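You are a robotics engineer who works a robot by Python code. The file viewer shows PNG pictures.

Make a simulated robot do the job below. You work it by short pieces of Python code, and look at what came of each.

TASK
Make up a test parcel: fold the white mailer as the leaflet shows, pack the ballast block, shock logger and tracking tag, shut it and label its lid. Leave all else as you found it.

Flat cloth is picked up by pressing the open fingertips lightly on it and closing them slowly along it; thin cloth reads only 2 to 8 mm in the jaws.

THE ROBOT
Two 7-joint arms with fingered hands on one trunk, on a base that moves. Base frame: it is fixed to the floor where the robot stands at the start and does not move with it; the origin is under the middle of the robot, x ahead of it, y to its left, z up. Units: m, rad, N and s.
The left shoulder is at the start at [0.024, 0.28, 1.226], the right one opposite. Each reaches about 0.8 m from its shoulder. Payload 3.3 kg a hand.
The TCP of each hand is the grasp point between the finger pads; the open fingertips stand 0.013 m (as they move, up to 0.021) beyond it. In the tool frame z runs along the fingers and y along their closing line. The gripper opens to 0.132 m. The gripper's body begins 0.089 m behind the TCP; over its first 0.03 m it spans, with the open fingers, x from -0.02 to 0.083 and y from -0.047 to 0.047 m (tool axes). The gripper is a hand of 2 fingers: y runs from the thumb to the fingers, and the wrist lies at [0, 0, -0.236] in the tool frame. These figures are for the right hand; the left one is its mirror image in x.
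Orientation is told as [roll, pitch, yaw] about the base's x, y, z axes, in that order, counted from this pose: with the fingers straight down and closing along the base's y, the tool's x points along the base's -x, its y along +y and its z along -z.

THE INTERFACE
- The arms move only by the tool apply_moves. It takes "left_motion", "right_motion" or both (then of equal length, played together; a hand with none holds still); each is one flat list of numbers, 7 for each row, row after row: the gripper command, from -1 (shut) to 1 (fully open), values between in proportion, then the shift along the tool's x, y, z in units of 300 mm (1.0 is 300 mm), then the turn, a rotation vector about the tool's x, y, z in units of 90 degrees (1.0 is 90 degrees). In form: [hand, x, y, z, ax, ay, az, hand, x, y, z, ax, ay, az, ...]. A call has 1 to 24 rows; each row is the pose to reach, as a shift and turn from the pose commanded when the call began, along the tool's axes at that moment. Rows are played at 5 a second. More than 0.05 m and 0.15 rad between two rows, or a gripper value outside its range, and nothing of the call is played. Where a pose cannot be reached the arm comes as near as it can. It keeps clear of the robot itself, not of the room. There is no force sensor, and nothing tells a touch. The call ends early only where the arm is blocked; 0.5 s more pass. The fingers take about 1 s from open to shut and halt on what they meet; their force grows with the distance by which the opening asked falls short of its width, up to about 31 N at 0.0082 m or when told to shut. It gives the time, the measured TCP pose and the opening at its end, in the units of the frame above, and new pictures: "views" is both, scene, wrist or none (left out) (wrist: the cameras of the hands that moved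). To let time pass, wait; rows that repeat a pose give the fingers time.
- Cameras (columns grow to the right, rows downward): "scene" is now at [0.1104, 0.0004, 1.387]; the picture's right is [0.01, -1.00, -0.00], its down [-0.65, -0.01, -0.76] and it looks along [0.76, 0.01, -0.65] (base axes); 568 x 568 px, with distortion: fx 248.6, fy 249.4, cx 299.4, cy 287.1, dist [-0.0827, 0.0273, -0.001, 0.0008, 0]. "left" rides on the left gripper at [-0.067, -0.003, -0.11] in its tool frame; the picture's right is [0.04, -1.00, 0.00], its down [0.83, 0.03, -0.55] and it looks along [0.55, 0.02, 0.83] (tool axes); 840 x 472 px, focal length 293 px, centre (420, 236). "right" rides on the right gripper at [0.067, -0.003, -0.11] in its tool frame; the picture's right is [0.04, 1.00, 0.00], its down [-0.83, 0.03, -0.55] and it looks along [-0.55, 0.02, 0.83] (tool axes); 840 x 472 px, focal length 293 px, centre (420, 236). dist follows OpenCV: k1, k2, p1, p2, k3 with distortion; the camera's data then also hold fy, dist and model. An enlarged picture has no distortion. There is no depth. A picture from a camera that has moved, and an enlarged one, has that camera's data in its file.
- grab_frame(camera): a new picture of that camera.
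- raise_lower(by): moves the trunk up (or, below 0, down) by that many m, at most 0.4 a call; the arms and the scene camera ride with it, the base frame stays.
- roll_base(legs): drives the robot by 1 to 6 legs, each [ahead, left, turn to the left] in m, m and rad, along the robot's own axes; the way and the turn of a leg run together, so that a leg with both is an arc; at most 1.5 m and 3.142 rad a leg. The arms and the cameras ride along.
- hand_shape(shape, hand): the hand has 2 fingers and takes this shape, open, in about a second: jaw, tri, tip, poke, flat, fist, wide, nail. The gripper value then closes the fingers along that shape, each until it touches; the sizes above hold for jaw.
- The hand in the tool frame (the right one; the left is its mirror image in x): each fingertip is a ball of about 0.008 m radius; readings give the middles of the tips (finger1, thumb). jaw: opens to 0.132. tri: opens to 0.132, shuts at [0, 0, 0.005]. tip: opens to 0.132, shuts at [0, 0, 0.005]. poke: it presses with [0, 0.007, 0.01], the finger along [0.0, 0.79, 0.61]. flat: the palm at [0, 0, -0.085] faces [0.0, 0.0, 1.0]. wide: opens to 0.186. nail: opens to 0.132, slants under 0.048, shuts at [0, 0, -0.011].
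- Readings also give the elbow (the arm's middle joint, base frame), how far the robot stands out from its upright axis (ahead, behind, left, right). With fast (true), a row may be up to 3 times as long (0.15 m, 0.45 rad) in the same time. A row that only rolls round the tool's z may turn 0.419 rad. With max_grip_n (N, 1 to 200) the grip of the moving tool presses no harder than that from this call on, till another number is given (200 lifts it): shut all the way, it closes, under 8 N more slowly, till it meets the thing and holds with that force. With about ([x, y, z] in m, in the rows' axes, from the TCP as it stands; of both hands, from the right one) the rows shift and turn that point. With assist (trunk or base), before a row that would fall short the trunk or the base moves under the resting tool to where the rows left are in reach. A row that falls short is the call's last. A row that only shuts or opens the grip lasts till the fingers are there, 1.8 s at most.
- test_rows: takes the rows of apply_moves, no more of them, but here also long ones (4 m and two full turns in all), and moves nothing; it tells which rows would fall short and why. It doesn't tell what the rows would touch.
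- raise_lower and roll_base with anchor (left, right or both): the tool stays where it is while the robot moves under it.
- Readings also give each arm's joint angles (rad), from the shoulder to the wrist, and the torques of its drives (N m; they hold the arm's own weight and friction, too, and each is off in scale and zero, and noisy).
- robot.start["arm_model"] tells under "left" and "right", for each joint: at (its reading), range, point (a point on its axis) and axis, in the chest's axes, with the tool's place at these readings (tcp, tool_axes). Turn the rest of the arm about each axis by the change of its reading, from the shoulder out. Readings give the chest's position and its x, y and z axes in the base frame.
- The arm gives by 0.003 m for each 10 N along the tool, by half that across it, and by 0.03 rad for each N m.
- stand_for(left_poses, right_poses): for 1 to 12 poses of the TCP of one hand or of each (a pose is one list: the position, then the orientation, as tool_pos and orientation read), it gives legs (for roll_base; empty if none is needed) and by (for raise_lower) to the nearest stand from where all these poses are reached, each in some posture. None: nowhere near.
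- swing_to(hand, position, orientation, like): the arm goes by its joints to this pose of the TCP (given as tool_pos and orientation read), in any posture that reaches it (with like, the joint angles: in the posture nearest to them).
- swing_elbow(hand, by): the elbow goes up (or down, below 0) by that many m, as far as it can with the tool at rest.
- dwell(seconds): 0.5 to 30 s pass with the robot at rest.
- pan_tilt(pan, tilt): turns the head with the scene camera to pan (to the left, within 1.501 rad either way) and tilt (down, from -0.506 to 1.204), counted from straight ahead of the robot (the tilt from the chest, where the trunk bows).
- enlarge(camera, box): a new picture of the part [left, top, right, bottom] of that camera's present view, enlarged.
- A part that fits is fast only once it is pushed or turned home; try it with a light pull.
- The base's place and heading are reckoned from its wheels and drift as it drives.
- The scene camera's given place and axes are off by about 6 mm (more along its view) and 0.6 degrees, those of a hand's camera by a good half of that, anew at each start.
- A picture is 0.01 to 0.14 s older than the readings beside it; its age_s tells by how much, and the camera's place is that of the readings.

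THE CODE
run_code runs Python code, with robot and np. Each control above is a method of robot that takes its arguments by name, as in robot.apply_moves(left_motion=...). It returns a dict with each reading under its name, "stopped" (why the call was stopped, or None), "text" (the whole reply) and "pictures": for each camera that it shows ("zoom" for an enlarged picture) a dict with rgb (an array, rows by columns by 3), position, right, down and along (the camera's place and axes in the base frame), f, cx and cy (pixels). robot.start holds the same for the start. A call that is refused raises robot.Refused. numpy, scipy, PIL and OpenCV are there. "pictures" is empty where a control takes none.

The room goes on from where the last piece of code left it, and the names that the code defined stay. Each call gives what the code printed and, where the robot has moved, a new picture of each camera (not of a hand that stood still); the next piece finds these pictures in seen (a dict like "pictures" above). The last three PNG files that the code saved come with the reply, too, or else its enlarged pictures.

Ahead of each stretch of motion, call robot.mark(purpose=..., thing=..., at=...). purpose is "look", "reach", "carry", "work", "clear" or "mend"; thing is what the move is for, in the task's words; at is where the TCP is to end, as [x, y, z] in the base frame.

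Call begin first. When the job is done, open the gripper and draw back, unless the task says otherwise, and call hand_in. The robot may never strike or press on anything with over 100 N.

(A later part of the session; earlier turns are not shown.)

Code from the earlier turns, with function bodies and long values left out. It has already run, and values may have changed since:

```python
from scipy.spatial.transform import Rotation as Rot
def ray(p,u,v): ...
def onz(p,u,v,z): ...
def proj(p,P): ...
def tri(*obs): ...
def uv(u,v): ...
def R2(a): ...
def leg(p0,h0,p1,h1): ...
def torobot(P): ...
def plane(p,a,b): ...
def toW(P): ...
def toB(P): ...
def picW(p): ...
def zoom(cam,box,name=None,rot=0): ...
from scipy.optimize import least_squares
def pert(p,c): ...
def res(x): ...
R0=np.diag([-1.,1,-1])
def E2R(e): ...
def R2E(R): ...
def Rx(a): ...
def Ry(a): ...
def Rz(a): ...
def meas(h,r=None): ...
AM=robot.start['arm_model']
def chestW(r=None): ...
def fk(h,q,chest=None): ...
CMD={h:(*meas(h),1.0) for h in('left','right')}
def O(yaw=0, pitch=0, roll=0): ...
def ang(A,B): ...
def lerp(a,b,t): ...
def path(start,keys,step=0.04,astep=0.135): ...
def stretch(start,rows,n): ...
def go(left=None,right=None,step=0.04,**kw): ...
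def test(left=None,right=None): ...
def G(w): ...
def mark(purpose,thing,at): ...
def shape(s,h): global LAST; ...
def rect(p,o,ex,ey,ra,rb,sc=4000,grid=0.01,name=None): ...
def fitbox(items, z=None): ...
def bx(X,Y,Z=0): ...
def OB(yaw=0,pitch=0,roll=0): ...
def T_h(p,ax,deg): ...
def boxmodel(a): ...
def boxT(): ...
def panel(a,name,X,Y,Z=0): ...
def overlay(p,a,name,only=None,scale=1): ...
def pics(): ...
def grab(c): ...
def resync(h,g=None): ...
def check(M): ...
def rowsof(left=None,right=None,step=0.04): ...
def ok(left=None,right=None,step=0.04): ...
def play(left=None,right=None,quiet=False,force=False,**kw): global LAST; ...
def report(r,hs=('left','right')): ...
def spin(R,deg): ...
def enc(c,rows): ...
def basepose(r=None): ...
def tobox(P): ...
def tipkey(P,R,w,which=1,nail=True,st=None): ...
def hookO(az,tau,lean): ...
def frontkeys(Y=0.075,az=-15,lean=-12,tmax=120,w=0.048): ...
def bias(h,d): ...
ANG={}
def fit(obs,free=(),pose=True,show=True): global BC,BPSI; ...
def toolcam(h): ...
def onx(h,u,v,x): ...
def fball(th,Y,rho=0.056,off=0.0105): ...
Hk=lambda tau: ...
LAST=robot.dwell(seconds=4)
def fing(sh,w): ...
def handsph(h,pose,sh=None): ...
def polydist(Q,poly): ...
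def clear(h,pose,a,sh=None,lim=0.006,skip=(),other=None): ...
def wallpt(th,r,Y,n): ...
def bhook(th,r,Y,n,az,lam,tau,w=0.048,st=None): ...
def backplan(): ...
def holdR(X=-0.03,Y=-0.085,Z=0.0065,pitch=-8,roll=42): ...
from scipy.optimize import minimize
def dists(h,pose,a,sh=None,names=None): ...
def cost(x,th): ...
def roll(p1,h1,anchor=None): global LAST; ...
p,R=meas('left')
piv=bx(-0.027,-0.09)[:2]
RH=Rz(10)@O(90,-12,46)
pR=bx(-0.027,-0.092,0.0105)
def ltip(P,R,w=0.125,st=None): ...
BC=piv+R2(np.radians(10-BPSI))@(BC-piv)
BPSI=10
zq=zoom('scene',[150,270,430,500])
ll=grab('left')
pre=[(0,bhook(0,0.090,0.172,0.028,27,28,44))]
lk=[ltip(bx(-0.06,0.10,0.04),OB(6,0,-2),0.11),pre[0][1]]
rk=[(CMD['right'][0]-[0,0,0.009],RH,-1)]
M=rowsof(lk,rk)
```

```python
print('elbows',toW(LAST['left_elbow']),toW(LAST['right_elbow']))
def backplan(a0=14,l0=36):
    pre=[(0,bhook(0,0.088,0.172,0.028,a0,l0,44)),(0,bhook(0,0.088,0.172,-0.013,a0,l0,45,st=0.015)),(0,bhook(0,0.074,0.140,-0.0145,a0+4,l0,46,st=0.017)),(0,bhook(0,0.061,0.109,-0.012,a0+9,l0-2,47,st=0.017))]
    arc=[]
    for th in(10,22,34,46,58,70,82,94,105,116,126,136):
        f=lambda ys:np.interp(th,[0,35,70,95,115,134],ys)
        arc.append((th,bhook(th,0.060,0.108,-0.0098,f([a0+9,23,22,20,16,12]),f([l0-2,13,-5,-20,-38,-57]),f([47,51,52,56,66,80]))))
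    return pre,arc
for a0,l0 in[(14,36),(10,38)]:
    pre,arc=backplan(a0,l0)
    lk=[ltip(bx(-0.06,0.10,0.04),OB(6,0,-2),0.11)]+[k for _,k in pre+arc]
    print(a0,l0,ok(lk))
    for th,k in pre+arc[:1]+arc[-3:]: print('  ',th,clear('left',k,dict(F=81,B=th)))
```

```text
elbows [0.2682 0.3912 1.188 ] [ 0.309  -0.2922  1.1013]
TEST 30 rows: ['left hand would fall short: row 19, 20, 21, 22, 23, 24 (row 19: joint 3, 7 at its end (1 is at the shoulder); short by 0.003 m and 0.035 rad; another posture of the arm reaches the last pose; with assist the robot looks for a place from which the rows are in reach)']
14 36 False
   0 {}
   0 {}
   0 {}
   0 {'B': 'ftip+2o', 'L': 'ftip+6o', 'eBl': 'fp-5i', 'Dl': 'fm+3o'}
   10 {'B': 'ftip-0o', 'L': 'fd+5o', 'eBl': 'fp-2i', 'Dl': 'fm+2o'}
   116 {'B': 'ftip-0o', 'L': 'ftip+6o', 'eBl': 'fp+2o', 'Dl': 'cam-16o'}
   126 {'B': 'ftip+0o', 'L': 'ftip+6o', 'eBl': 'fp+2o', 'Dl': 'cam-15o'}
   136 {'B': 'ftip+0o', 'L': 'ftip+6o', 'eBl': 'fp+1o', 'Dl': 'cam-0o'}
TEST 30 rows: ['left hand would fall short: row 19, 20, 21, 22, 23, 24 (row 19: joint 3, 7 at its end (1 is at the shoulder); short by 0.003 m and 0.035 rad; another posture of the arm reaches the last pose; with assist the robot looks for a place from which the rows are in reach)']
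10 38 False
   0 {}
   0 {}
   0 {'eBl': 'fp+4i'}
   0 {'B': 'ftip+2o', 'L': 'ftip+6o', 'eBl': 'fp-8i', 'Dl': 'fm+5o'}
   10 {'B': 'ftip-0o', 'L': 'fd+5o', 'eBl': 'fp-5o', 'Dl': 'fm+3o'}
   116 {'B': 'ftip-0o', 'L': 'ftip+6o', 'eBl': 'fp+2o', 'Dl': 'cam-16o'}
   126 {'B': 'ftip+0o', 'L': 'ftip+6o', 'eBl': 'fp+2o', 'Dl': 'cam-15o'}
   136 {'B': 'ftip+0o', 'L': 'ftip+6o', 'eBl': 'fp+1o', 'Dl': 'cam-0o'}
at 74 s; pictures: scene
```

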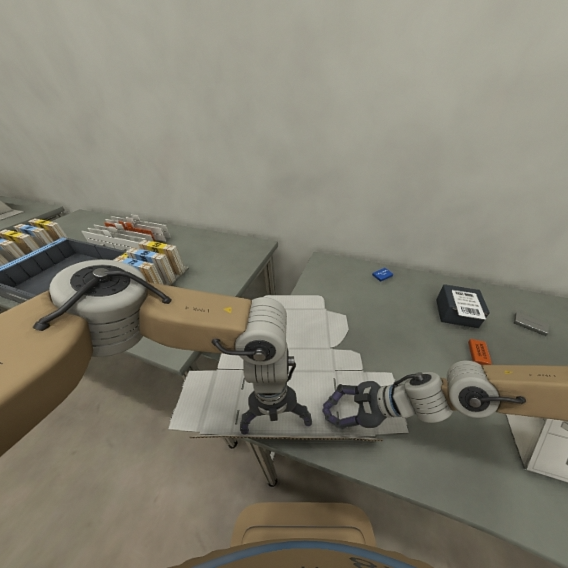

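```python
def ik(h,p,R,q0,w=None,chest=None,it=60,pull=None):
    lo,hi=np.array(AM[h]['range']).T;q=np.array(q0,float)
    for _ in range(it):
        P,Rq,pts,ax=fk(h,q,chest);e=np.r_[p-P,0.25*Rot.from_matrix(R@Rq.T).as_rotvec()]
        J=np.vstack([np.cross(ax,P-pts).T,0.25*ax.T]);Jp=J.T@np.linalg.inv(J@J.T+1e-5*np.eye(6))
        m=np.minimum(q-lo,hi-q);push=np.where(q-lo<hi-q,1,-1)*np.maximum(0.35-m,0)*0.5
        if pull is not None: push=push+pull(q)
        dq=Jp@e+(np.eye(7)-Jp@J)@push;dq*=min(1,0.25/max(abs(dq).max(),1e-9));q=np.clip(q+dq,lo,hi)
    P,Rq,pts,ax=fk(h,q,chest)
    return q,np.linalg.norm(p-P),np.degrees(ang(R,Rq)),pts
pre,arc=backplan(14,34)
q=LAST['left_joint angles']
for th,k in pre+arc:
    q,e,a,pts=ik('left',k[0],k[1],q);print(th,q.round(2),round(e,3),round(a,1),'elbow',pts[3].round(2))
print('flipped')
q=[1.4,0.3,-1.9,1,-0.5,0,1.]
for th,k in pre+arc:
    q,e,a,pts=ik('left',k[0],k[1]@Rz(180),q);print(th,q.round(2),round(e,3),round(a,1),'elbow',pts[3].round(2),clear('left',(k[0],k[1]@Rz(180),k[2]),dict(F=81,B=th),skip=('B','L')))
```

```text
0 [ 1.23  0.43 -2.12  0.68  0.07  0.83 -2.65] 0.0 0.0 elbow [0.21 0.52 1.12]
0 [ 1.04  0.22 -2.    0.17  0.01  1.09 -2.76] 0.008 0.2 elbow [0.21 0.46 1.07]
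0 [ 1.03  0.18 -2.02  0.17  0.02  1.11 -2.78] 0.007 0.2 elbow [0.21 0.44 1.07]
0 [ 1.05  0.13 -2.08  0.17  0.01  1.16 -2.76] 0.01 0.1 elbow [0.22 0.43 1.07]
10 [ 1.14  0.25 -2.23  0.48  0.23  0.95 -2.62] 0.0 0.0 elbow [0.22 0.47 1.09]
22 [ 1.25  0.36 -2.28  0.8   0.22  0.72 -2.71] 0.0 0.0 elbow [0.22 0.5  1.12]
34 [ 1.33  0.43 -2.34  1.02  0.24  0.53 -2.79] 0.0 0.0 elbow [0.22 0.52 1.14]
46 [ 1.38  0.48 -2.38  1.22  0.28  0.33 -2.89] 0.0 0.0 elbow [0.21 0.54 1.15]
58 [ 1.41  0.52 -2.42  1.39  0.33  0.13 -2.99] 0.0 0.0 elbow [0.21 0.55 1.16]
70 [ 1.42  0.53 -2.5   1.5   0.46 -0.05 -3.  ] 0.0 4.4 elbow [0.21 0.55 1.16]
82 [ 1.41  0.53 -2.57  1.57  0.61 -0.15 -3.  ] 0.004 9.3 elbow [0.2  0.55 1.16]
94 [ 1.36  0.53 -2.57  1.59  0.76 -0.2  -3.  ] 0.025 16.2 elbow [0.2  0.55 1.15]
105 [ 1.31  0.56 -2.57  1.56  0.84 -0.11 -3.  ] 0.024 17.0 elbow [0.19 0.56 1.14]
116 [ 1.24  0.57 -2.57  1.48  0.92  0.02 -3.  ] 0.019 15.5 elbow [0.18 0.56 1.12]
126 [ 1.16  0.57 -2.57  1.33  0.99  0.22 -3.  ] 0.007 9.9 elbow [0.17 0.56 1.1 ]
136 [ 1.05  0.53 -2.54  1.11  1.1   0.4  -3.  ] 0.0 4.4 elbow [0.16 0.55 1.08]
flipped
0 [ 1.22  0.44 -2.04  0.68 -0.04  0.83  0.39] 0.0 0.0 elbow [0.21 0.52 1.12] {}
0 [ 1.03  0.2  -1.98  0.12  0.    1.11  0.37] 0.009 0.3 elbow [0.21 0.45 1.06] {'Il': 'cam+6i'}
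0 [ 1.02  0.16 -2.01  0.12  0.    1.14  0.35] 0.007 0.2 elbow [0.21 0.44 1.06] {'Rl': 'cam+4i', 'Il': 'cam+3i'}
0 [ 1.04  0.11 -2.07  0.12  0.    1.19  0.38] 0.01 0.4 elbow [0.22 0.42 1.07] {'eBl': 'tp-4i', 'Dl': 'tm+3o'}
10 [ 1.13  0.25 -2.23  0.47  0.24  0.95  0.53] 0.0 0.0 elbow [0.22 0.47 1.09] {'eBl': 'tp-2o', 'Dl': 'tm+2o'}
22 [ 1.24  0.37 -2.22  0.81  0.14  0.72  0.35] 0.0 0.0 elbow [0.22 0.5  1.12] {'eBl': 'tp-1o', 'Dl': 'tp+2o'}
34 [ 1.3   0.46 -2.22  1.03  0.12  0.54  0.24] 0.0 0.0 elbow [0.21 0.53 1.14] {'eBl': 'tp+0o', 'Dl': 'tp+1o'}
46 [ 1.33  0.53 -2.22  1.23  0.13  0.34  0.14] 0.0 0.0 elbow [0.2  0.55 1.15] {'eBl': 'tp+1o', 'Dl': 'tp+1o'}
58 [ 1.33  0.59 -2.22  1.4   0.17  0.16  0.03] 0.0 0.0 elbow [0.19 0.56 1.15] {'eBl': 'tp+1o', 'Dl': 'tp+1o'}
70 [ 1.3   0.64 -2.22  1.52  0.25 -0.   -0.09] 0.0 0.0 elbow [0.18 0.57 1.14] {'eBl': 'tp+1o', 'Dl': 'tp+1o'}
82 [ 1.25  0.67 -2.22  1.59  0.36 -0.08 -0.2 ] 0.0 0.0 elbow [0.17 0.58 1.13] {'eBl': 'tp+1o', 'Dl': 'tp+2i'}
94 [ 1.18  0.69 -2.22  1.63  0.48 -0.12 -0.32] 0.0 0.0 elbow [0.16 0.58 1.12] {'eBl': 'tp+1o', 'Dl': 'tp+2i'}
105 [ 1.13  0.71 -2.22  1.6   0.55 -0.02 -0.33] 0.0 0.0 elbow [0.15 0.58 1.11] {'eBl': 'tp+2o', 'Dl': 'tp+3i'}
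116 [ 1.08  0.72 -2.21  1.54  0.62  0.13 -0.31] 0.0 0.0 elbow [0.14 0.58 1.1 ] {'eBl': 'tp+2o', 'Dl': 'tp+5i'}
126 [ 1.03  0.71 -2.2   1.4   0.66  0.35 -0.24] 0.0 0.0 elbow [0.14 0.58 1.09] {'eBl': 'tp+2o', 'Ol': 'cam-1i', 'Rl': 'cam+2i', 'Il': 'cam+5i', 'Dl': 'palm+3i'}
136 [ 0.95  0.67 -2.16  1.23  0.74  0.56 -0.19] 0.0 0.0 elbow [0.14 0.57 1.07] {'eBl': 'tp+1o', 'Ol': 'cam-14i', 'Rl': 'cam-12i', 'Il': 'cam-9i', 'Dl': 'palm+1i'}
at 74 s; pictures: none, as the robot has not moved
```

```python
def trunk(by,anchor=None):
    global LAST
    LAST=robot.raise_lower(by=by,**({'anchor':anchor} if anchor else {}))
    for h in('left','right'): resync(h)
    report(LAST);return LAST
def bhook(th,r,Y,n,az,lam,tau,w=0.048,st=None):
    return tipkey(wallpt(th,r,Y,n),Rz(BPSI)@Ry(-th)@Rz(-az)@Ry(-lam)@Rx(-tau)@R0@Rz(180),w,which=-1,st=st)
def cost(x,th):
    k=bhook(th,x[3]/1000,x[4]/1000,-0.0098,*x[:3]);N,D=dists('left',k,dict(F=81,B=th),names=('base','F','B','L','eFl','eBl','Dl','Ol','Il'))
    c=0;tip=np.isin(N,['ttip','td'])
    for n,d in D.items():
        m={'F':.012,'eFl':.012,'base':.008,'Ol':.006,'Il':.006,'B':.004,'L':.003,'eBl':.001,'Dl':.001}[n]
        if n in('B','L'): d=d[~tip]
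        c+=(np.maximum(m-d.min(),0)*1000)**2*(0.25 if n in('Dl','eBl') else 1)
    c+=((x[3]-60)/3)**2+((x[4]-108)/2)**2+((x[0]-20)/25)**2+((x[2]-60)/25)**2+((x[1]-(30-th*0.55))/40)**2
    return c
x=np.array([20,-20,56,60,108.])
for th in(95,115,133):
    s=minimize(cost,x,args=(th,),method='Nelder-Mead',options=dict(xatol=.3,fatol=.05,maxfev=600,initial_simplex=np.vstack([x,x+np.diag([8,-12,8,-3,-3])])));x=s.x
    k=bhook(th,x[3]/1000,x[4]/1000,-0.0098,*x[:3]);print(th,x.round(0),round(s.fun,1),tobox(k[0]-k[1][:,2]*0.236),clear('left',k,dict(F=81,B=th),lim=0.008))
mark('reach','white mailer, back wall',pre[0][1][0])
r=trunk(-0.05,'both')
```

```text
95 [ 20. -22.  60.  60. 108.] 0.0 [-0.05    0.2583  0.1578] {'B': 'ttip-0o', 'L': 'ttip+6o', 'eBl': 'tp+3o', 'Dl': 'tp+3i'}
115 [ 19. -34.  62.  60. 108.] 0.0 [-0.0888  0.256   0.1287] {'B': 'ttip+0o', 'L': 'ttip+6o', 'eBl': 'tp+2o', 'Ol': 'cam+6i', 'Dl': 'tp+1i'}
133 [ 12. -65.  75.  62. 109.] 14.6 [-0.0636  0.296   0.1154] {'B': 'ttip+0o', 'L': 'ttip+4o', 'eBl': 'tp+1o', 'Ol': 'cam+5i', 'Dl': 'palm-6i'}
left pos [0.3081 0.2119 0.8036] err [0. 0. 0.] rot [0. 0. 0.] w 0.125 q [ 1.6  -0.   -1.86  1.63 -1.28  0.05 -1.36] tau [12.   0.4  4.4 -1.7  0.1  0.3 -0.4]
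right pos [0.3711 0.1032 0.795 ] err [0. 0. 0.] rot [0. 0. 0.] w 0.0 q [ 1.21  0.72 -1.83  1.94 -0.33 -0.22 -0.62] tau [ 7.7  0.7  3.2  0.6  0.2 -0.4 -0.4]
t 75.5
at 75 s; pictures: scene
```

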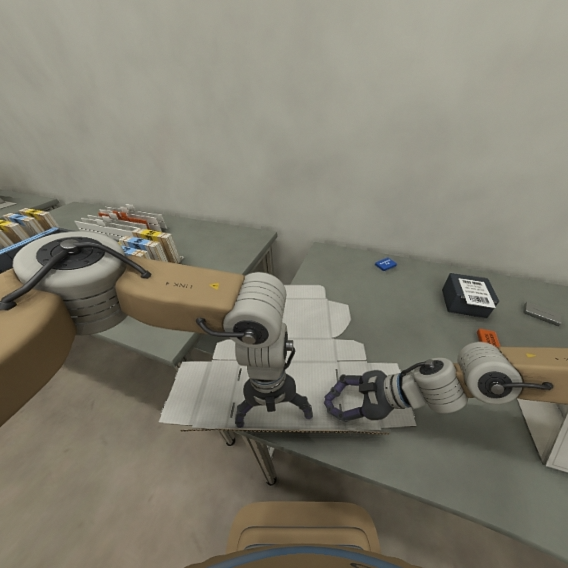

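```python
def backplan(a0=18,l0=32):
    pre=[(0,bhook(0,0.088,0.172,0.028,a0,l0,44)),(0,bhook(0,0.088,0.172,-0.013,a0,l0,45,st=0.015)),(0,bhook(0,0.074,0.140,-0.0145,a0+3,l0,46,st=0.017)),(0,bhook(0,0.061,0.109,-0.012,a0+7,l0-2,47,st=0.017))]
    arc=[]
    for th in(10,22,34,46,58,70,82,94,105,116,126,136):
        f=lambda ys:np.interp(th,[0,35,70,95,115,136],ys)
        arc.append((th,bhook(th,0.060,0.108,-0.0098,f([a0+7,23,22,20,18,12]),f([l0-2,13,-5,-22,-40,-66]),f([47,51,54,60,65,75]))))
    return pre,arc
pre,arc=backplan()
lk=[ltip(bx(-0.055,0.10,0.035),OB(12,0,-2),0.11),(bx(0.03,0.11,0.085),OB(80,-15,-18),G(0.07)),pre[0][1]]
rk=[(CMD['right'][0]-[0,0,0.010],RH,-1)]
M=rowsof(lk,rk)
for a,b in zip(M['left'],M['right']): print(clear('left',a,ANG,other=b),end=' ')
assert ok(lk+[k for _,k in pre[1:]+arc])
r=go(lk,rk)
zq=zoom('scene',[140,260,430,500]);overlay(zq,ANG,'a.png');ll=grab('left');overlay(ll,ANG,'b.png')
```

```text
{} {} {} {} {} {} {} {} {} {} {} {} {} {} {} {} {} {} {} {} {} {} left pos [0.5103 0.3662 0.8178] err [ 0.4 -0.8 -1.8] rot [-0.3  0.   0. ] w 0.0485 q [ 1.28  0.43 -1.58  0.6  -0.83  0.8  -0.2 ] tau [14.9  1.4  3.4 -1.3  0.7  0.5 -0.3]
right pos [0.3697 0.1042 0.7949] err [-1.4  1.   9.9] rot [ 0.7 -0.3  0.2] w 0.0006 q [ 1.2   0.72 -1.83  1.92 -0.31 -0.21 -0.64] tau [ 3.5  2.5 -1.4 -4.  -2.4 -2.5 -0.4]
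t 80.8
at 81 s; pictures: scene, left, a.png, b.png
```

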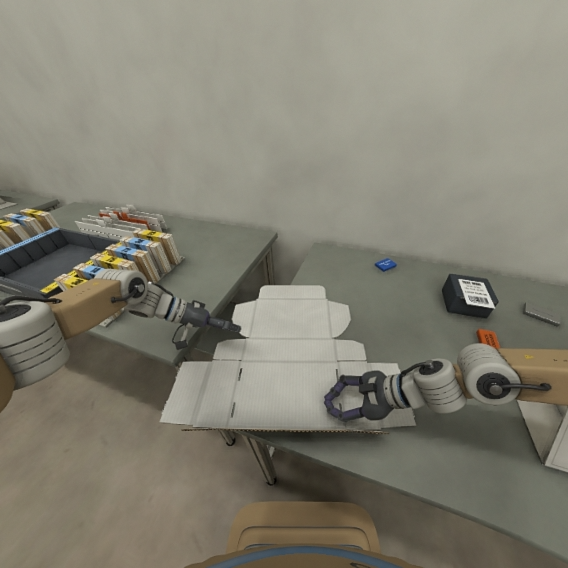

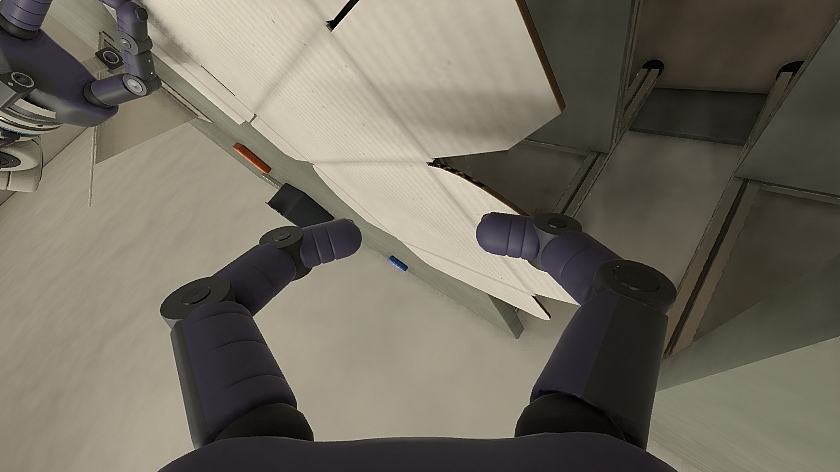

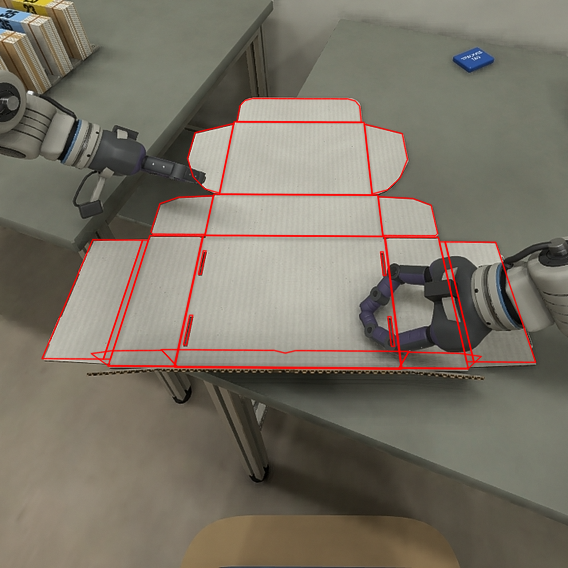

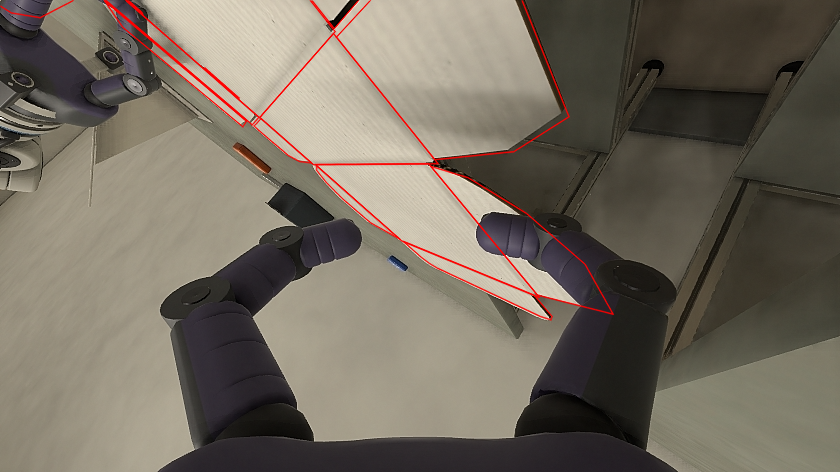

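```python
bias('left',[0,-0.5,-1.2])
mark('reach','white mailer, back wall',pre[-1][1][0])
r=go(left=[k for _,k in pre[1:]])
zq=zoom('scene',[140,260,430,500]);overlay(zq,ANG,'a.png')
```

```text
left pos [0.492  0.3031 0.7814] err [1.4 0.4 0.1] rot [-0.   0.2 -0.2] w 0.0485 q [ 1.24  0.2  -1.89  0.38 -0.59  1.07 -0.05] tau [16.   1.   2.7 -2.4  0.5  0.4 -0.3]
right pos [0.3697 0.1043 0.7949] err [-1.3  1.1  9.9] rot [ 0.7 -0.3  0.2] w 0.0006 q [ 1.2   0.72 -1.83  1.92 -0.31 -0.21 -0.64] tau [ 3.8  3.1 -1.5 -3.8 -2.5 -2.5 -0.4]
t 83.0
at 83 s; pictures: scene, left, a.png
```

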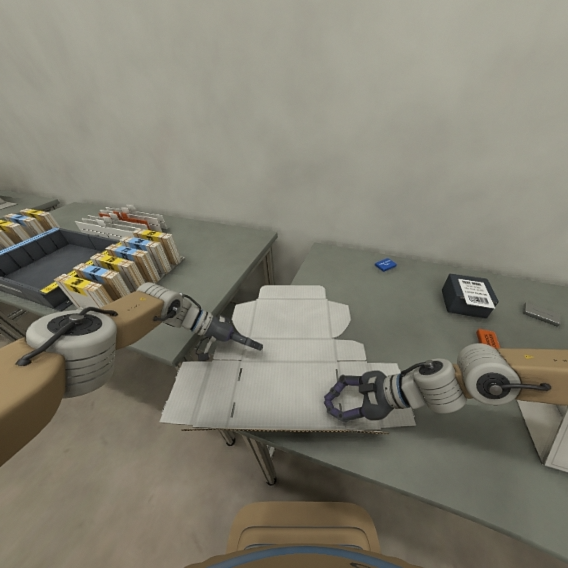

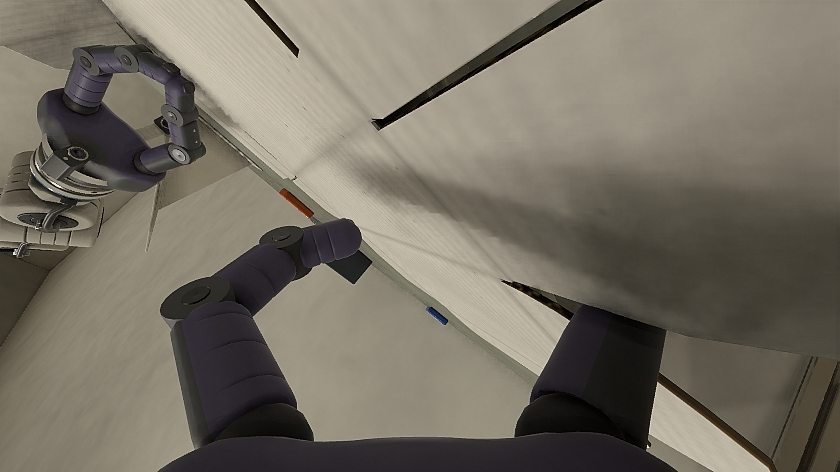

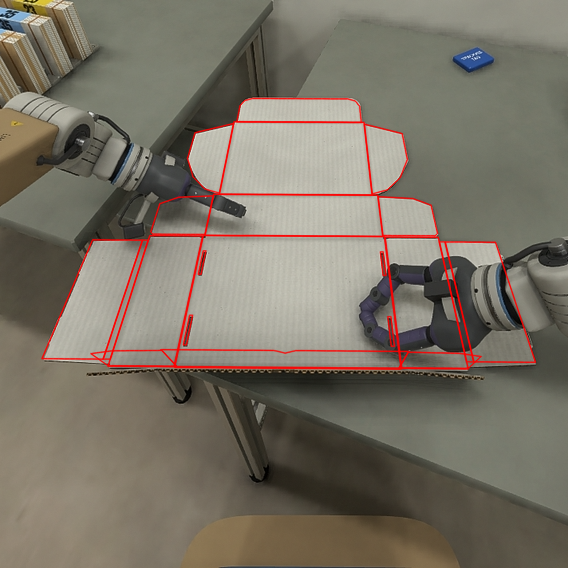

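```python
mark('work','white mailer, back wall',arc[7][1][0])
r=go(left=[k for _,k in arc[:8]])
ANG['B']=92
zq=zoom('scene',[140,230,430,500]);overlay(zq,ANG,'a.png')
```

```text
left pos [0.4375 0.2925 0.8401] err [1.3 3.5 2.7] rot [0.  0.2 0.2] w 0.0489 q [ 0.74  0.86 -1.21  1.81 -0.26 -0.1  -0.54] tau [ 8.9  1.7  4.6  3.9  1.   1.6 -0.4]
right pos [0.3701 0.1061 0.795 ] err [-1.   2.9 10. ] rot [ 0.6 -0.2  0.6] w 0.0006 q [ 1.2   0.72 -1.83  1.92 -0.31 -0.2  -0.64] tau [ 4.1  3.5 -1.5 -5.1 -2.6 -2.9 -0.4]
t 85.0
at 85 s; pictures: scene, left, a.png
```

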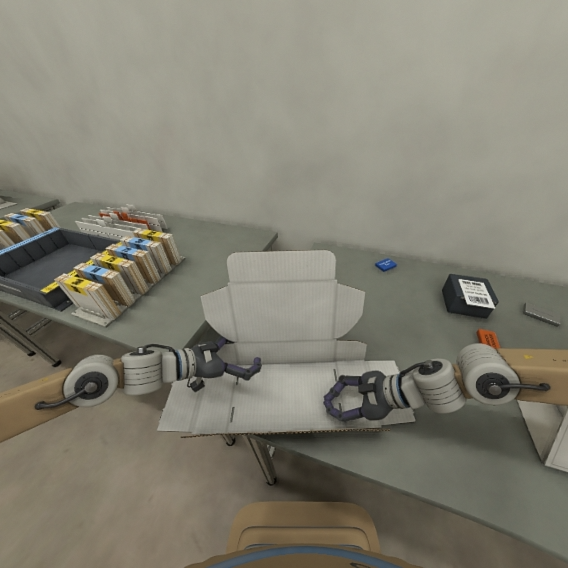

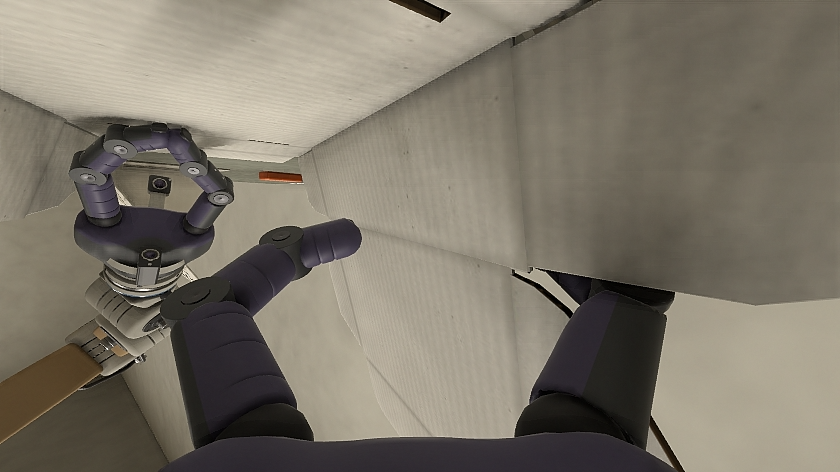

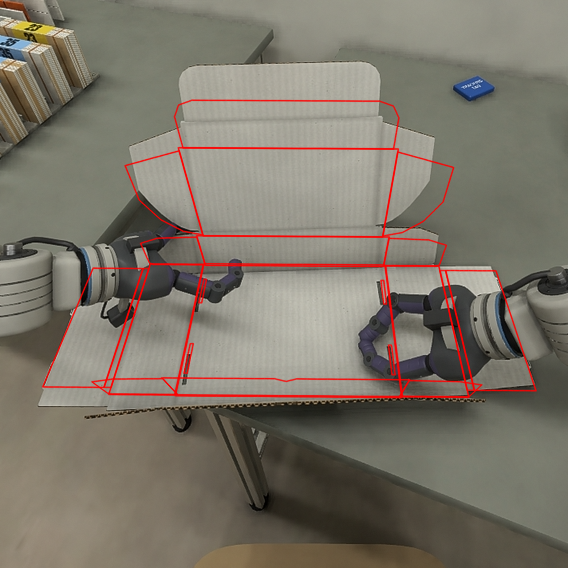

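```python
ll=grab('left');ANG['B']=80
fit([(zq,38,405,'Il',-.0764,.279),(zq,531,385,'Ir',-.0764,-.279),(zq,184,384,'base',-.0604,.1203),(zq,381,280,'base',.0604,-.1203),(ll,447,18,'base',.0604,.1203),
 (ll,530,269,'B',.156,.1245),(zq,182,122,'L',.3165,.116),(zq,382,116,'L',.3165,-.116),(zq,389,226,'B',.156,-.1245),(zq,85,416,'eFl',-.138,.2017),(zq,484,401,'eFr',-.138,-.2017)],['B','L','F'])
overlay(zq,ANG,'a.png');overlay(ll,ANG,'b.png')
p,R=meas('left');t=tobox(p+R@np.array(LAST['left_fingertips'][1]));print(t,LAST['left_fingertips'])
print(tobox(meas('right')[0]))
```

```text
BC [0.3757 0.1973] yaw 12.39 {'B': np.float64(78.7), 'L': np.float64(-2.9), 'F': np.float64(64.3)} res [2.1 4.4 1.4 2.9 1.1 2.3 1.6 2.6 7.9 0.5 2.7]
[0.1028 0.1059 0.0613] [[0.0002, 0.0323, -0.0108], [-0.0003, -0.0325, -0.0107]]
[-0.025  -0.0879  0.014 ]
at 85 s; pictures: a.png, b.png
```

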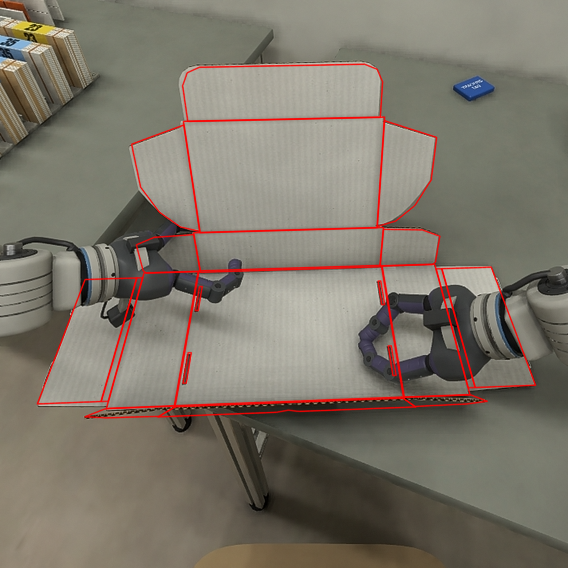

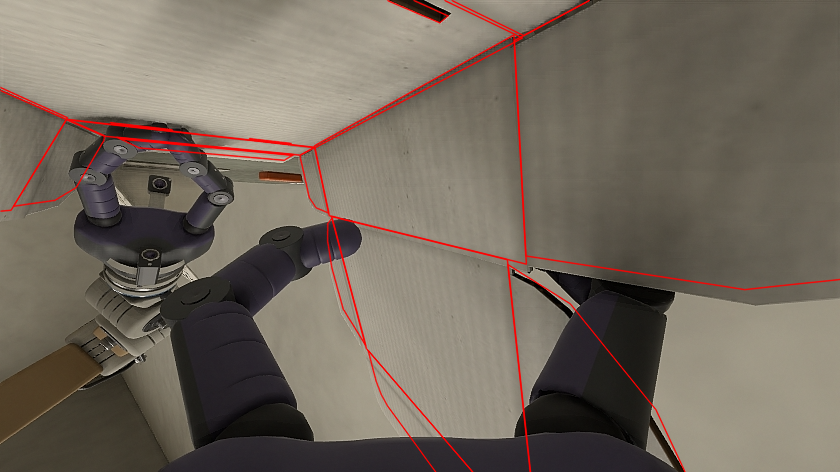

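```python
piv=bx(-0.025,-0.088)[:2];BC=piv+R2(np.radians(0.8))@(BC-piv);BPSI+=0.8
def barc(th):
    f=lambda ys:np.interp(th,[0,35,70,95,115,136],ys)
    return bhook(th,0.059,0.107,-0.0085,f([25,23,22,20,18,12]),f([30,13,-5,-22,-40,-66]),f([47,51,54,60,65,75]))
lk=[barc(t) for t in(98,110,121,131,139)]
rk=[(CMD['right'][0]-[0,0,0.002],RH,-1)]
mark('work','white mailer, back wall',lk[-1][0])
r=go(lk,rk)
ANG['B']=130
zq=zoom('scene',[140,230,430,500]);overlay(zq,ANG,'a.png');ll=grab('left');overlay(ll,ANG,'b.png')
```

```text
left pos [0.3787 0.2842 0.8373] err [1.7 0.8 7.4] rot [0.9 0.  0.3] w 0.0492 q [ 0.5   0.93 -1.2   1.78 -0.02  0.26 -0.57] tau [ 4.1  7.4  0.9 -0.8 -0.6 -0.6 -0.2]
right pos [0.3702 0.1062 0.795 ] err [-0.9  3.  12. ] rot [ 1.1 -0.3  0.4] w 0.0006 q [ 1.2   0.72 -1.83  1.92 -0.31 -0.2  -0.65] tau [ 2.5  4.2 -2.8 -6.  -3.4 -3.5 -0.4]
t 86.5
at 86 s; pictures: scene, left, a.png, b.png
```

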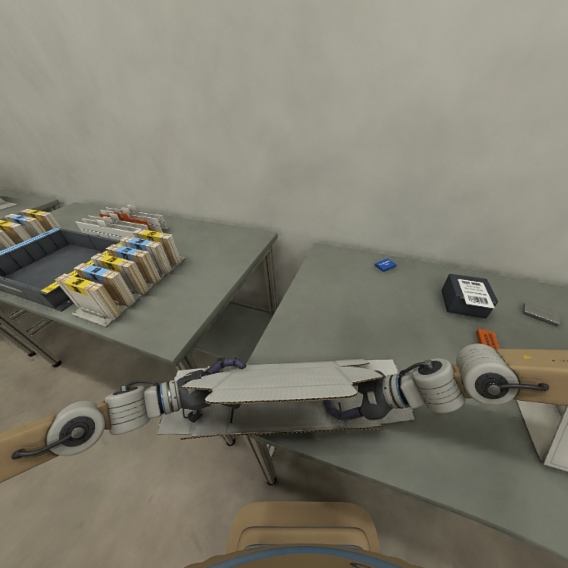

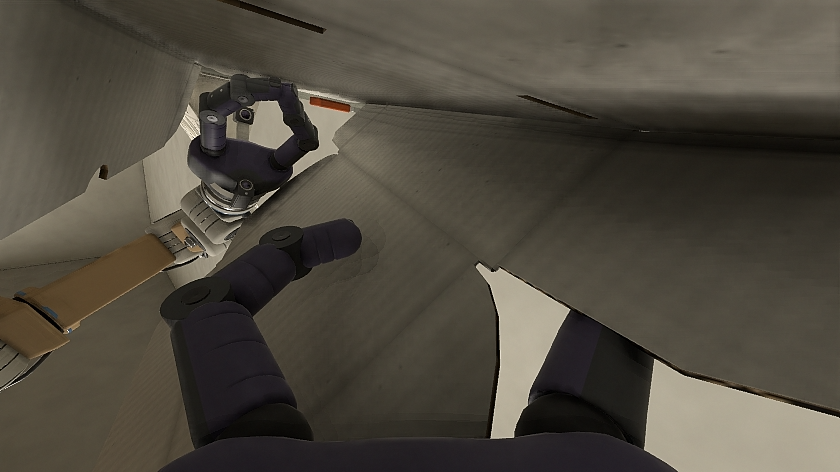

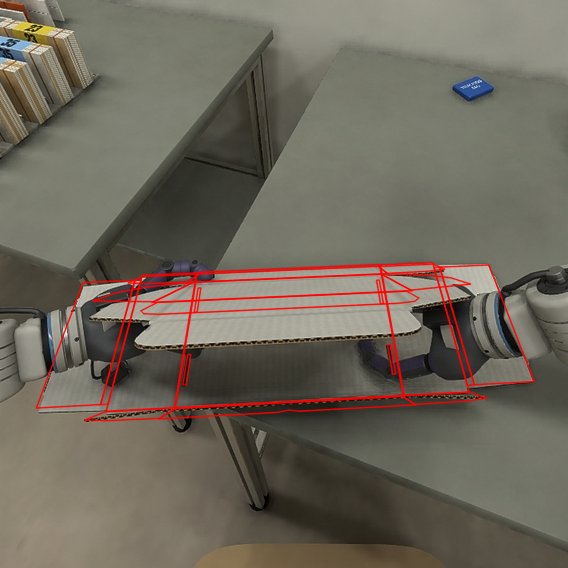

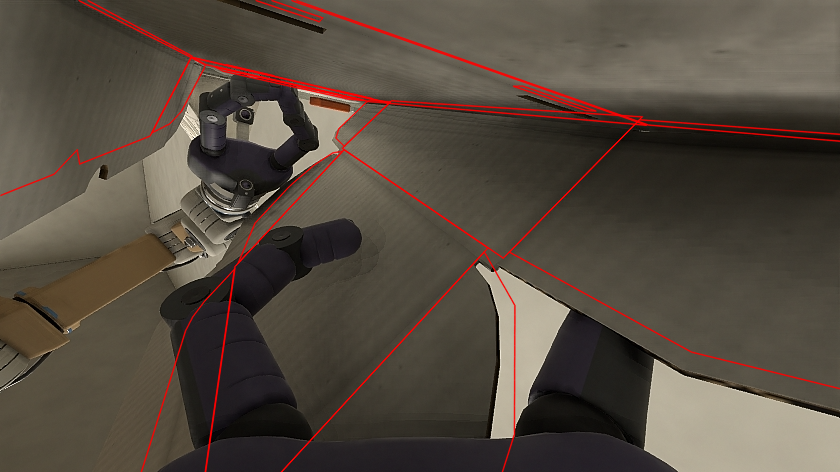

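```python
LAST=robot.dwell(seconds=4);report(LAST)
lk=[barc(t) for t in(128,116,104,92,80,68)]+[bhook(56,0.062,0.125,-0.011,22,3,53)]
mark('clear','white mailer, back wall',lk[-1][0])
r=go(left=lk)
ANG['B']=75
zq=zoom('scene',[140,230,430,500]);overlay(zq,ANG,'a.png');ll=grab('left');overlay(ll,ANG,'b.png');rr=grab('right');overlay(rr,ANG,'c.png')
```

```text
left pos [0.3786 0.2841 0.837 ] err [1.7 0.7 7.1] rot [1.  0.1 0.2] w 0.0489 q [ 0.51  0.93 -1.2   1.78 -0.02  0.25 -0.57] tau [ 4.   6.7  1.3 -0.8 -0.4 -0.4 -0.2]
right pos [0.3702 0.1062 0.795 ] err [-0.9  3.  12. ] rot [ 1.1 -0.3  0.4] w 0.0006 q [ 1.2   0.72 -1.83  1.92 -0.31 -0.2  -0.65] tau [ 3.2  4.6 -2.6 -5.7 -3.3 -3.4 -0.4]
t 90.5  
left pos [0.4543 0.3191 0.8274] err [-0.9  0.8  1.5] rot [-0.3  0.1  0.3] w 0.0485 q [ 0.88  0.82 -1.18  1.61 -0.55  0.04 -0.34] tau [11.6  3.3  5.3  1.3  1.1  0.3 -0.4]
right pos [0.3703 0.1062 0.7949] err [-0.7  3.  11.9] rot [ 0.9 -0.3  0.4] w 0.0006 q [ 1.19  0.72 -1.83  1.92 -0.3  -0.2  -0.65] tau [ 1.8  4.4 -3.4 -6.2 -3.7 -3.4 -0.4]
t 92.6
at 93 s; pictures: scene, left, a.png, b.png, c.png
```

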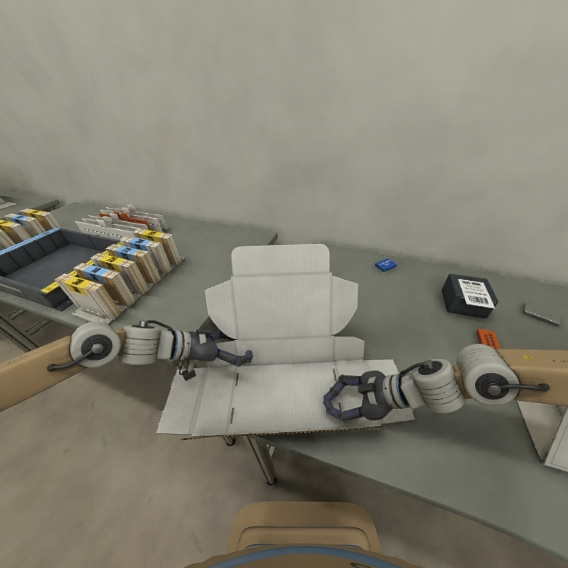

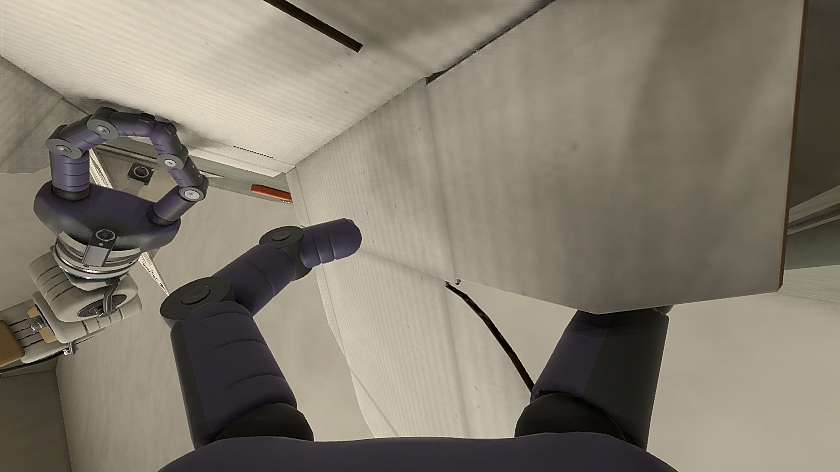

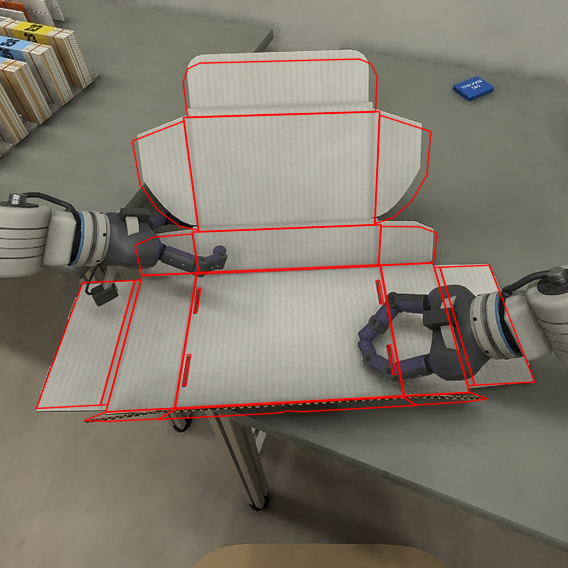

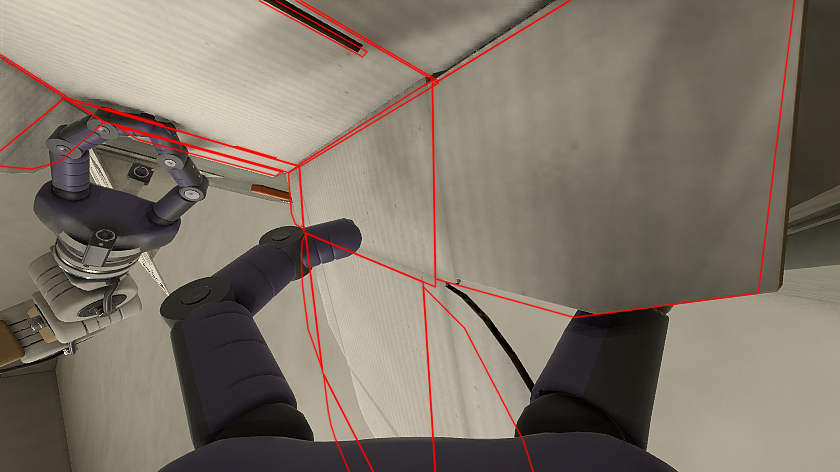

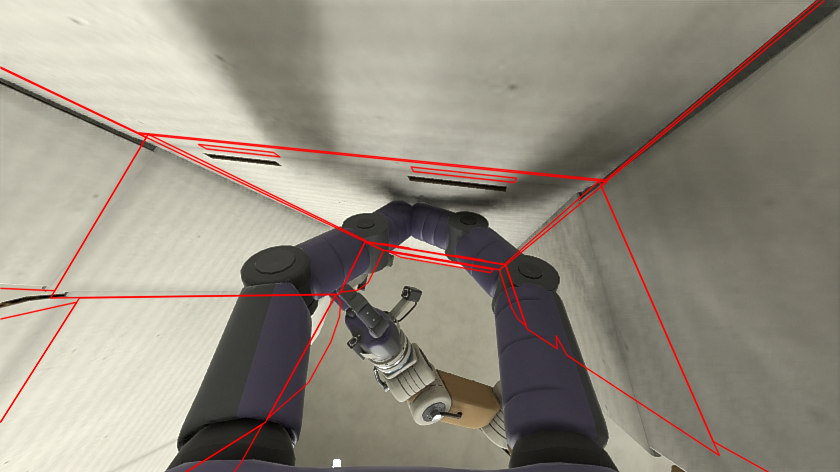

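```python
def fit(obs,free=(),pose=True,show=True):
    global BC,BPSI
    keep=(BC.copy(),BPSI);ids=[];
    for o in obs:
        key=tuple(np.round(o[0]['position'],3))
        if key not in ids: ids.append(key)
    ci=[ids.index(tuple(np.round(o[0]['position'],3))) for o in obs];nf=len(free)
    def f(x):
        global BC,BPSI
        if pose: BC=x[:2];BPSI=x[2]
        a=dict(ANG);a.update(zip(free,x[3:3+nf]));M=boxmodel(a);T=boxT();out=[];C=x[3+nf:].reshape(-1,6)
        for (p,u,v,n,X,Y,*Z),c in zip(obs,ci):
            P=(T@M[n][0]@np.array([X,Y,Z[0] if Z else 0,1]))[:3];o,d=ray(p,u,v);o=o+C[c,:3]/1000;d=d+np.cross(C[c,3:]/1000,d);e=P-o;out+=list((e-d*(e@d)/(d@d))*1000)
        out+=list((x[:3]-np.r_[keep[0],keep[1]])*1e-3)+list((C/[2.5,2.5,2.5,5,5,5]).ravel())
        return np.array(out)
    s=least_squares(f,np.r_[BC,BPSI,[ANG.get(k,0) for k in free],np.zeros(6*len(ids))],x_scale=[.01,.01,1]+[5]*nf+[3]*6*len(ids));f(s.x)
    ANG.update({k:float(v) for k,v in zip(free,s.x[3:3+nf])})
    if show: print('BC',BC,'yaw',round(BPSI,2),{k:round(ANG[k],1) for k in free},'res',np.linalg.norm(s.fun[:3*len(obs)].reshape(-1,3),axis=1).round(1),'\ncam',s.x[3+nf:].reshape(-1,6).round(1))
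fit([(zq,36,409,'Il',-.0764,.279),(zq,530,383,'Ir',-.0764,-.279),(zq,184,386,'base',-.0604,.1203),(zq,380,280,'base',.0604,-.1203),(ll,360,48,'base',.0604,.1203),
 (ll,460,283,'B',.156,.1245),(zq,185,109,'L',.3165,.116),(zq,374,102,'L',.3165,-.116),(zq,85,421,'eFl',-.138,.2017),(zq,486,399,'eFr',-.138,-.2017),
 (rr,207,155,'base',.0604,-.1203),(rr,278,163,'base',.0265,-.1203),(rr,410,179,'base',-.0265,-.1203),(rr,506,188,'base',-.0604,-.1203),(rr,660,453,'F',-.156,-.1245),(rr,44,290,'B',.156,-.1245),(ll,781,290,'eBl',.138,.2017),(ll,597,314,'eBl',.150,.1765)],['B','L','F','eBl'])
```

```text
BC [0.372  0.2006] yaw 13.15 {'B': 66.6, 'L': -2.3, 'F': 67.3, 'eBl': 3.3} res [0.9 4.5 0.8 3.7 0.5 0.8 2.5 1.9 2.2 1.8 0.3 0.4 1.1 1.2 2.8 1.  0.6 0.2] 
cam [[ 3.5  1.3  1.8  2.9  8.1 -0.1]
 [-0.2  1.3 -0.2  1.3 -0.4 -0.1]
 [-3.4 -2.5 -2.1  0.8 -2.3  3.4]]
at 93 s; pictures: none, as the robot has not moved
```

```python
def earpt(name,wall,phi,rho,s,off):
    sx=1 if name[1]=='B' else -1;sy=1 if name[2]=='l' else -1
    a=dict(ANG);a[name[1]]=wall;a[name]=phi
    return panel(a,name,sx*(0.0845+rho),sy*(0.1245+s),-0.0015-off),a
def earkey(name,wall,phi,R,rho=0.044,s=0.058,off=0.0098,w=0.048,which=-1,st=None):
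    P,a=earpt(name,wall,phi,rho,s,off);return tipkey(P,R,w,which,st=st),a
for R,lab in[(lambda f:OB(np.interp(f,[0,135],[130,170]),-12,np.interp(f,[0,135],[-30,-12])),'A'),(lambda f:OB(np.interp(f,[0,135],[120,175]),-8,np.interp(f,[0,135],[-35,-15])),'B')]:
    print(lab)
    for phi in(0,20,45,70,90,115,135):
        k,a=earkey('eBl',np.interp(phi,[0,30,90,135],[67,75,67,60]),phi,R(phi));print(' ',phi,clear('left',k,a,other=CMD['right'],lim=0.008))
print('front')
ANG['eBl']=67
RF=lambda f:OB(np.interp(f,[0,135],[235,190]),0,-12)
for phi in(0,20,45,70,90,115,135):
    k,a=earkey('eFl',np.interp(phi,[0,30,90,135],[67,75,67,60]),phi,RF(phi));print(' ',phi,clear('left',k,a,other=CMD['right'],lim=0.008))
ANG['eBl']=3
```

```text
A
  0 {'eBl': 'ttip+0o'}
  20 {'eBl': 'ttip-0o'}
  45 {'eBl': 'ttip-0o'}
  70 {'eBl': 'ttip-0o'}
  90 {'eBl': 'ttip-0o'}
  115 {'eBl': 'ttip-0o'}
  135 {'eBl': 'ttip-0o'}
B
  0 {'eBl': 'ttip+0o'}
  20 {'eBl': 'ttip-0o'}
  45 {'eBl': 'ttip-0o'}
  70 {'eBl': 'ttip-0o'}
  90 {'eBl': 'ttip-0o'}
  115 {'eBl': 'ttip-0o'}
  135 {'eBl': 'ttip-0o'}
front
  0 {'eFl': 'ttip+0o'}
  20 {'eFl': 'ttip-0o'}
  45 {'eFl': 'ttip-0o'}
  70 {'eFl': 'ttip-0o'}
  90 {'eFl': 'ttip+0o'}
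  115 {'eFl': 'ttip-0o'}
  135 {'eFl': 'ttip+0o'}
at 93 s; pictures: none, as the robot has not moved
```

```python
bias('left',[0,0.5,1])
RB=lambda f:OB(np.interp(f,[0,135],[130,170]),-12,np.interp(f,[0,135],[-30,-12]))
wl=lambda phi:np.interp(phi,[0,30,90,135],[67,74,67,61])
pre=[bhook(58,0.074,0.16,-0.010,18,8,47),earkey('eBl',67,0,RB(0),rho=0.060,s=0.064,off=0.018)[0],earkey('eBl',67,0,RB(0),off=0.016)[0]]
sweep=[earkey('eBl',wl(f),f,RB(f))[0] for f in(12,32,52,72,92,112,126,136)]
k=earkey('eBl',65,105,RB(125))[0];k2=earkey('eBl',67,70,RB(135),off=0.012)[0]
post=[k,k2,(k2[0]+[-0.02,0,0.055],OB(180,-5,-12),k2[2])]
for x in path(CMD['left'],pre,0.02): print(clear('left',x,ANG),end=' ')
mark('work','white mailer, back left ear',sweep[-1][0])
r=go(left=pre+sweep+sweep[-1:]*2+post)
ANG['eBl']=65
zq=zoom('scene',[140,230,430,500]);overlay(zq,ANG,'a.png');ll=grab('left');overlay(ll,ANG,'b.png')
```

```text
{} {} {} {} {} {} {} {} left pos [0.3752 0.3321 0.8892] err [ 0.2  0.5 -0.4] rot [0.  0.1 0.1] w 0.0485 q [ 1.7   0.55 -1.68  1.84 -1.26  0.02  1.36] tau [13.5  0.3  5.7 -2.2  0.4  0.1 -0.3]
right pos [0.3706 0.1063 0.7948] err [-0.5  3.1 11.8] rot [ 1.1 -0.3  0.4] w 0.0006 q [ 1.19  0.72 -1.83  1.91 -0.3  -0.2  -0.65] tau [ 2.2  4.8 -3.7 -5.6 -4.  -3.4 -0.3]
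t 97.7
at 98 s; pictures: scene, left, a.png, b.png
```

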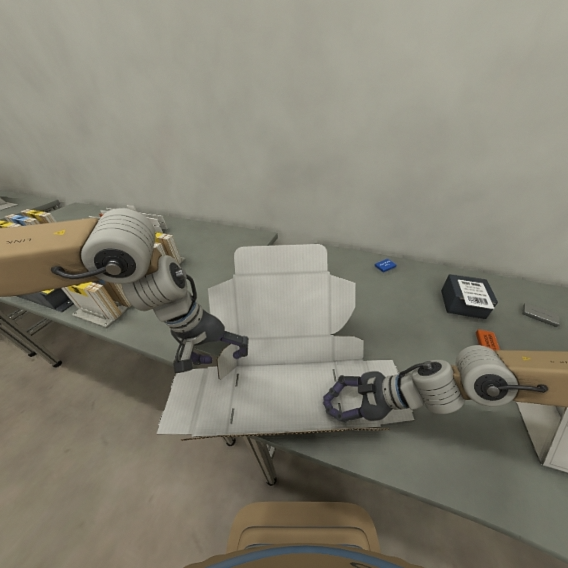

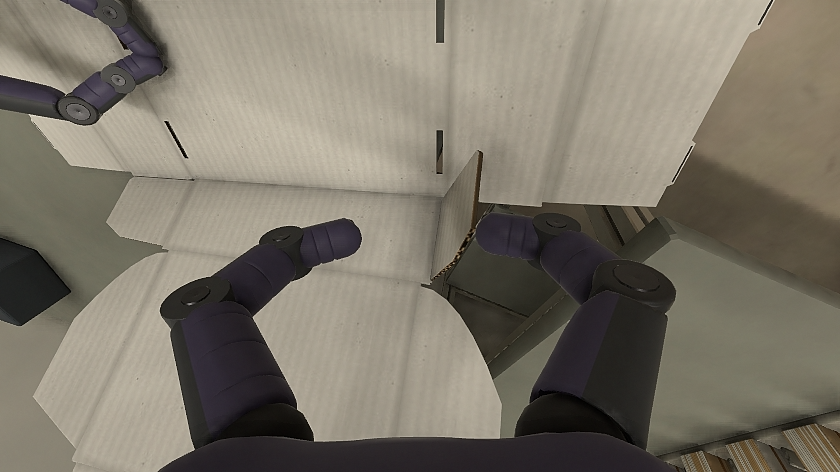

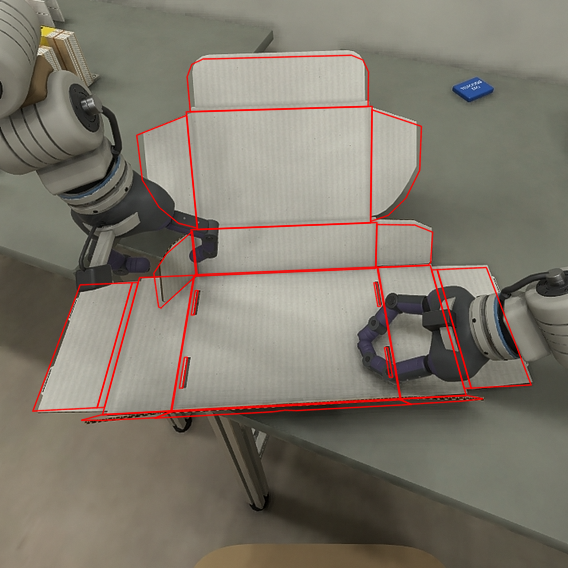

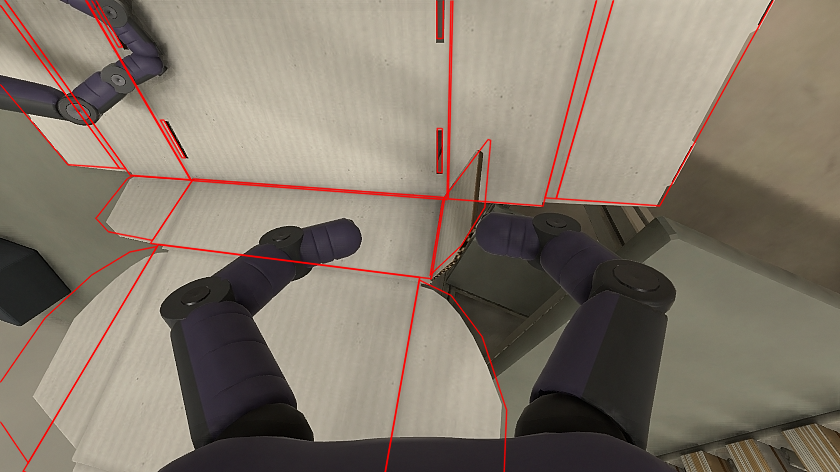

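```python
ANG.update(B=64,eBl=70)
RF=lambda f:OB(np.interp(f,[0,135],[230,190]),0,-12)
k0=earkey('eFl',67,0,RF(0),off=0.018)[0]
pre=[(k0[0]+[0.005,0,0.055],RF(0),k0[2]),k0+(0.03,)]
sweep=[earkey('eFl',wl(f),f,RF(f))[0] for f in(12,32,52,72,92,112,126,136)]
k=earkey('eFl',65,105,RF(125))[0];k2=earkey('eFl',67,70,RF(135),off=0.012)[0]
post=[k,k2,(k2[0]+[0.0,0.01,0.055],OB(185,0,-14),k2[2])]
for x in path(CMD['left'],pre,0.02): print(clear('left',x,ANG),end=' ')
mark('work','white mailer, front left ear',sweep[-1][0])
r=go(left=pre+sweep+sweep[-1:]*2+post)
ANG['eFl']=68
zq=zoom('scene',[140,230,430,500]);overlay(zq,ANG,'a.png');ll=grab('left');overlay(ll,ANG,'b.png')
```

```text
{} {} {} {} {} {} {} {'eFl': 'ttip-2o'} {} left pos [0.2969 0.3168 0.8899] err [ 1.2 -1.8 -0.6] rot [-0.1  0.1  0. ] w 0.0485 q [ 1.77  0.65 -1.72  2.17 -1.21  0.08  1.68] tau [11.1 -0.3  4.8 -2.2  0.5 -0.  -0.4]
right pos [0.371  0.1043 0.7944] err [-0.1  1.2 11.4] rot [ 1.1 -0.5  0.3] w 0.0008 q [ 1.21  0.73 -1.83  1.94 -0.32 -0.21 -0.64] tau [ 1.6  4.4 -4.1 -5.1 -4.1 -3.1 -0.3]
t 103.3
at 103 s; pictures: scene, left, a.png, b.png
```

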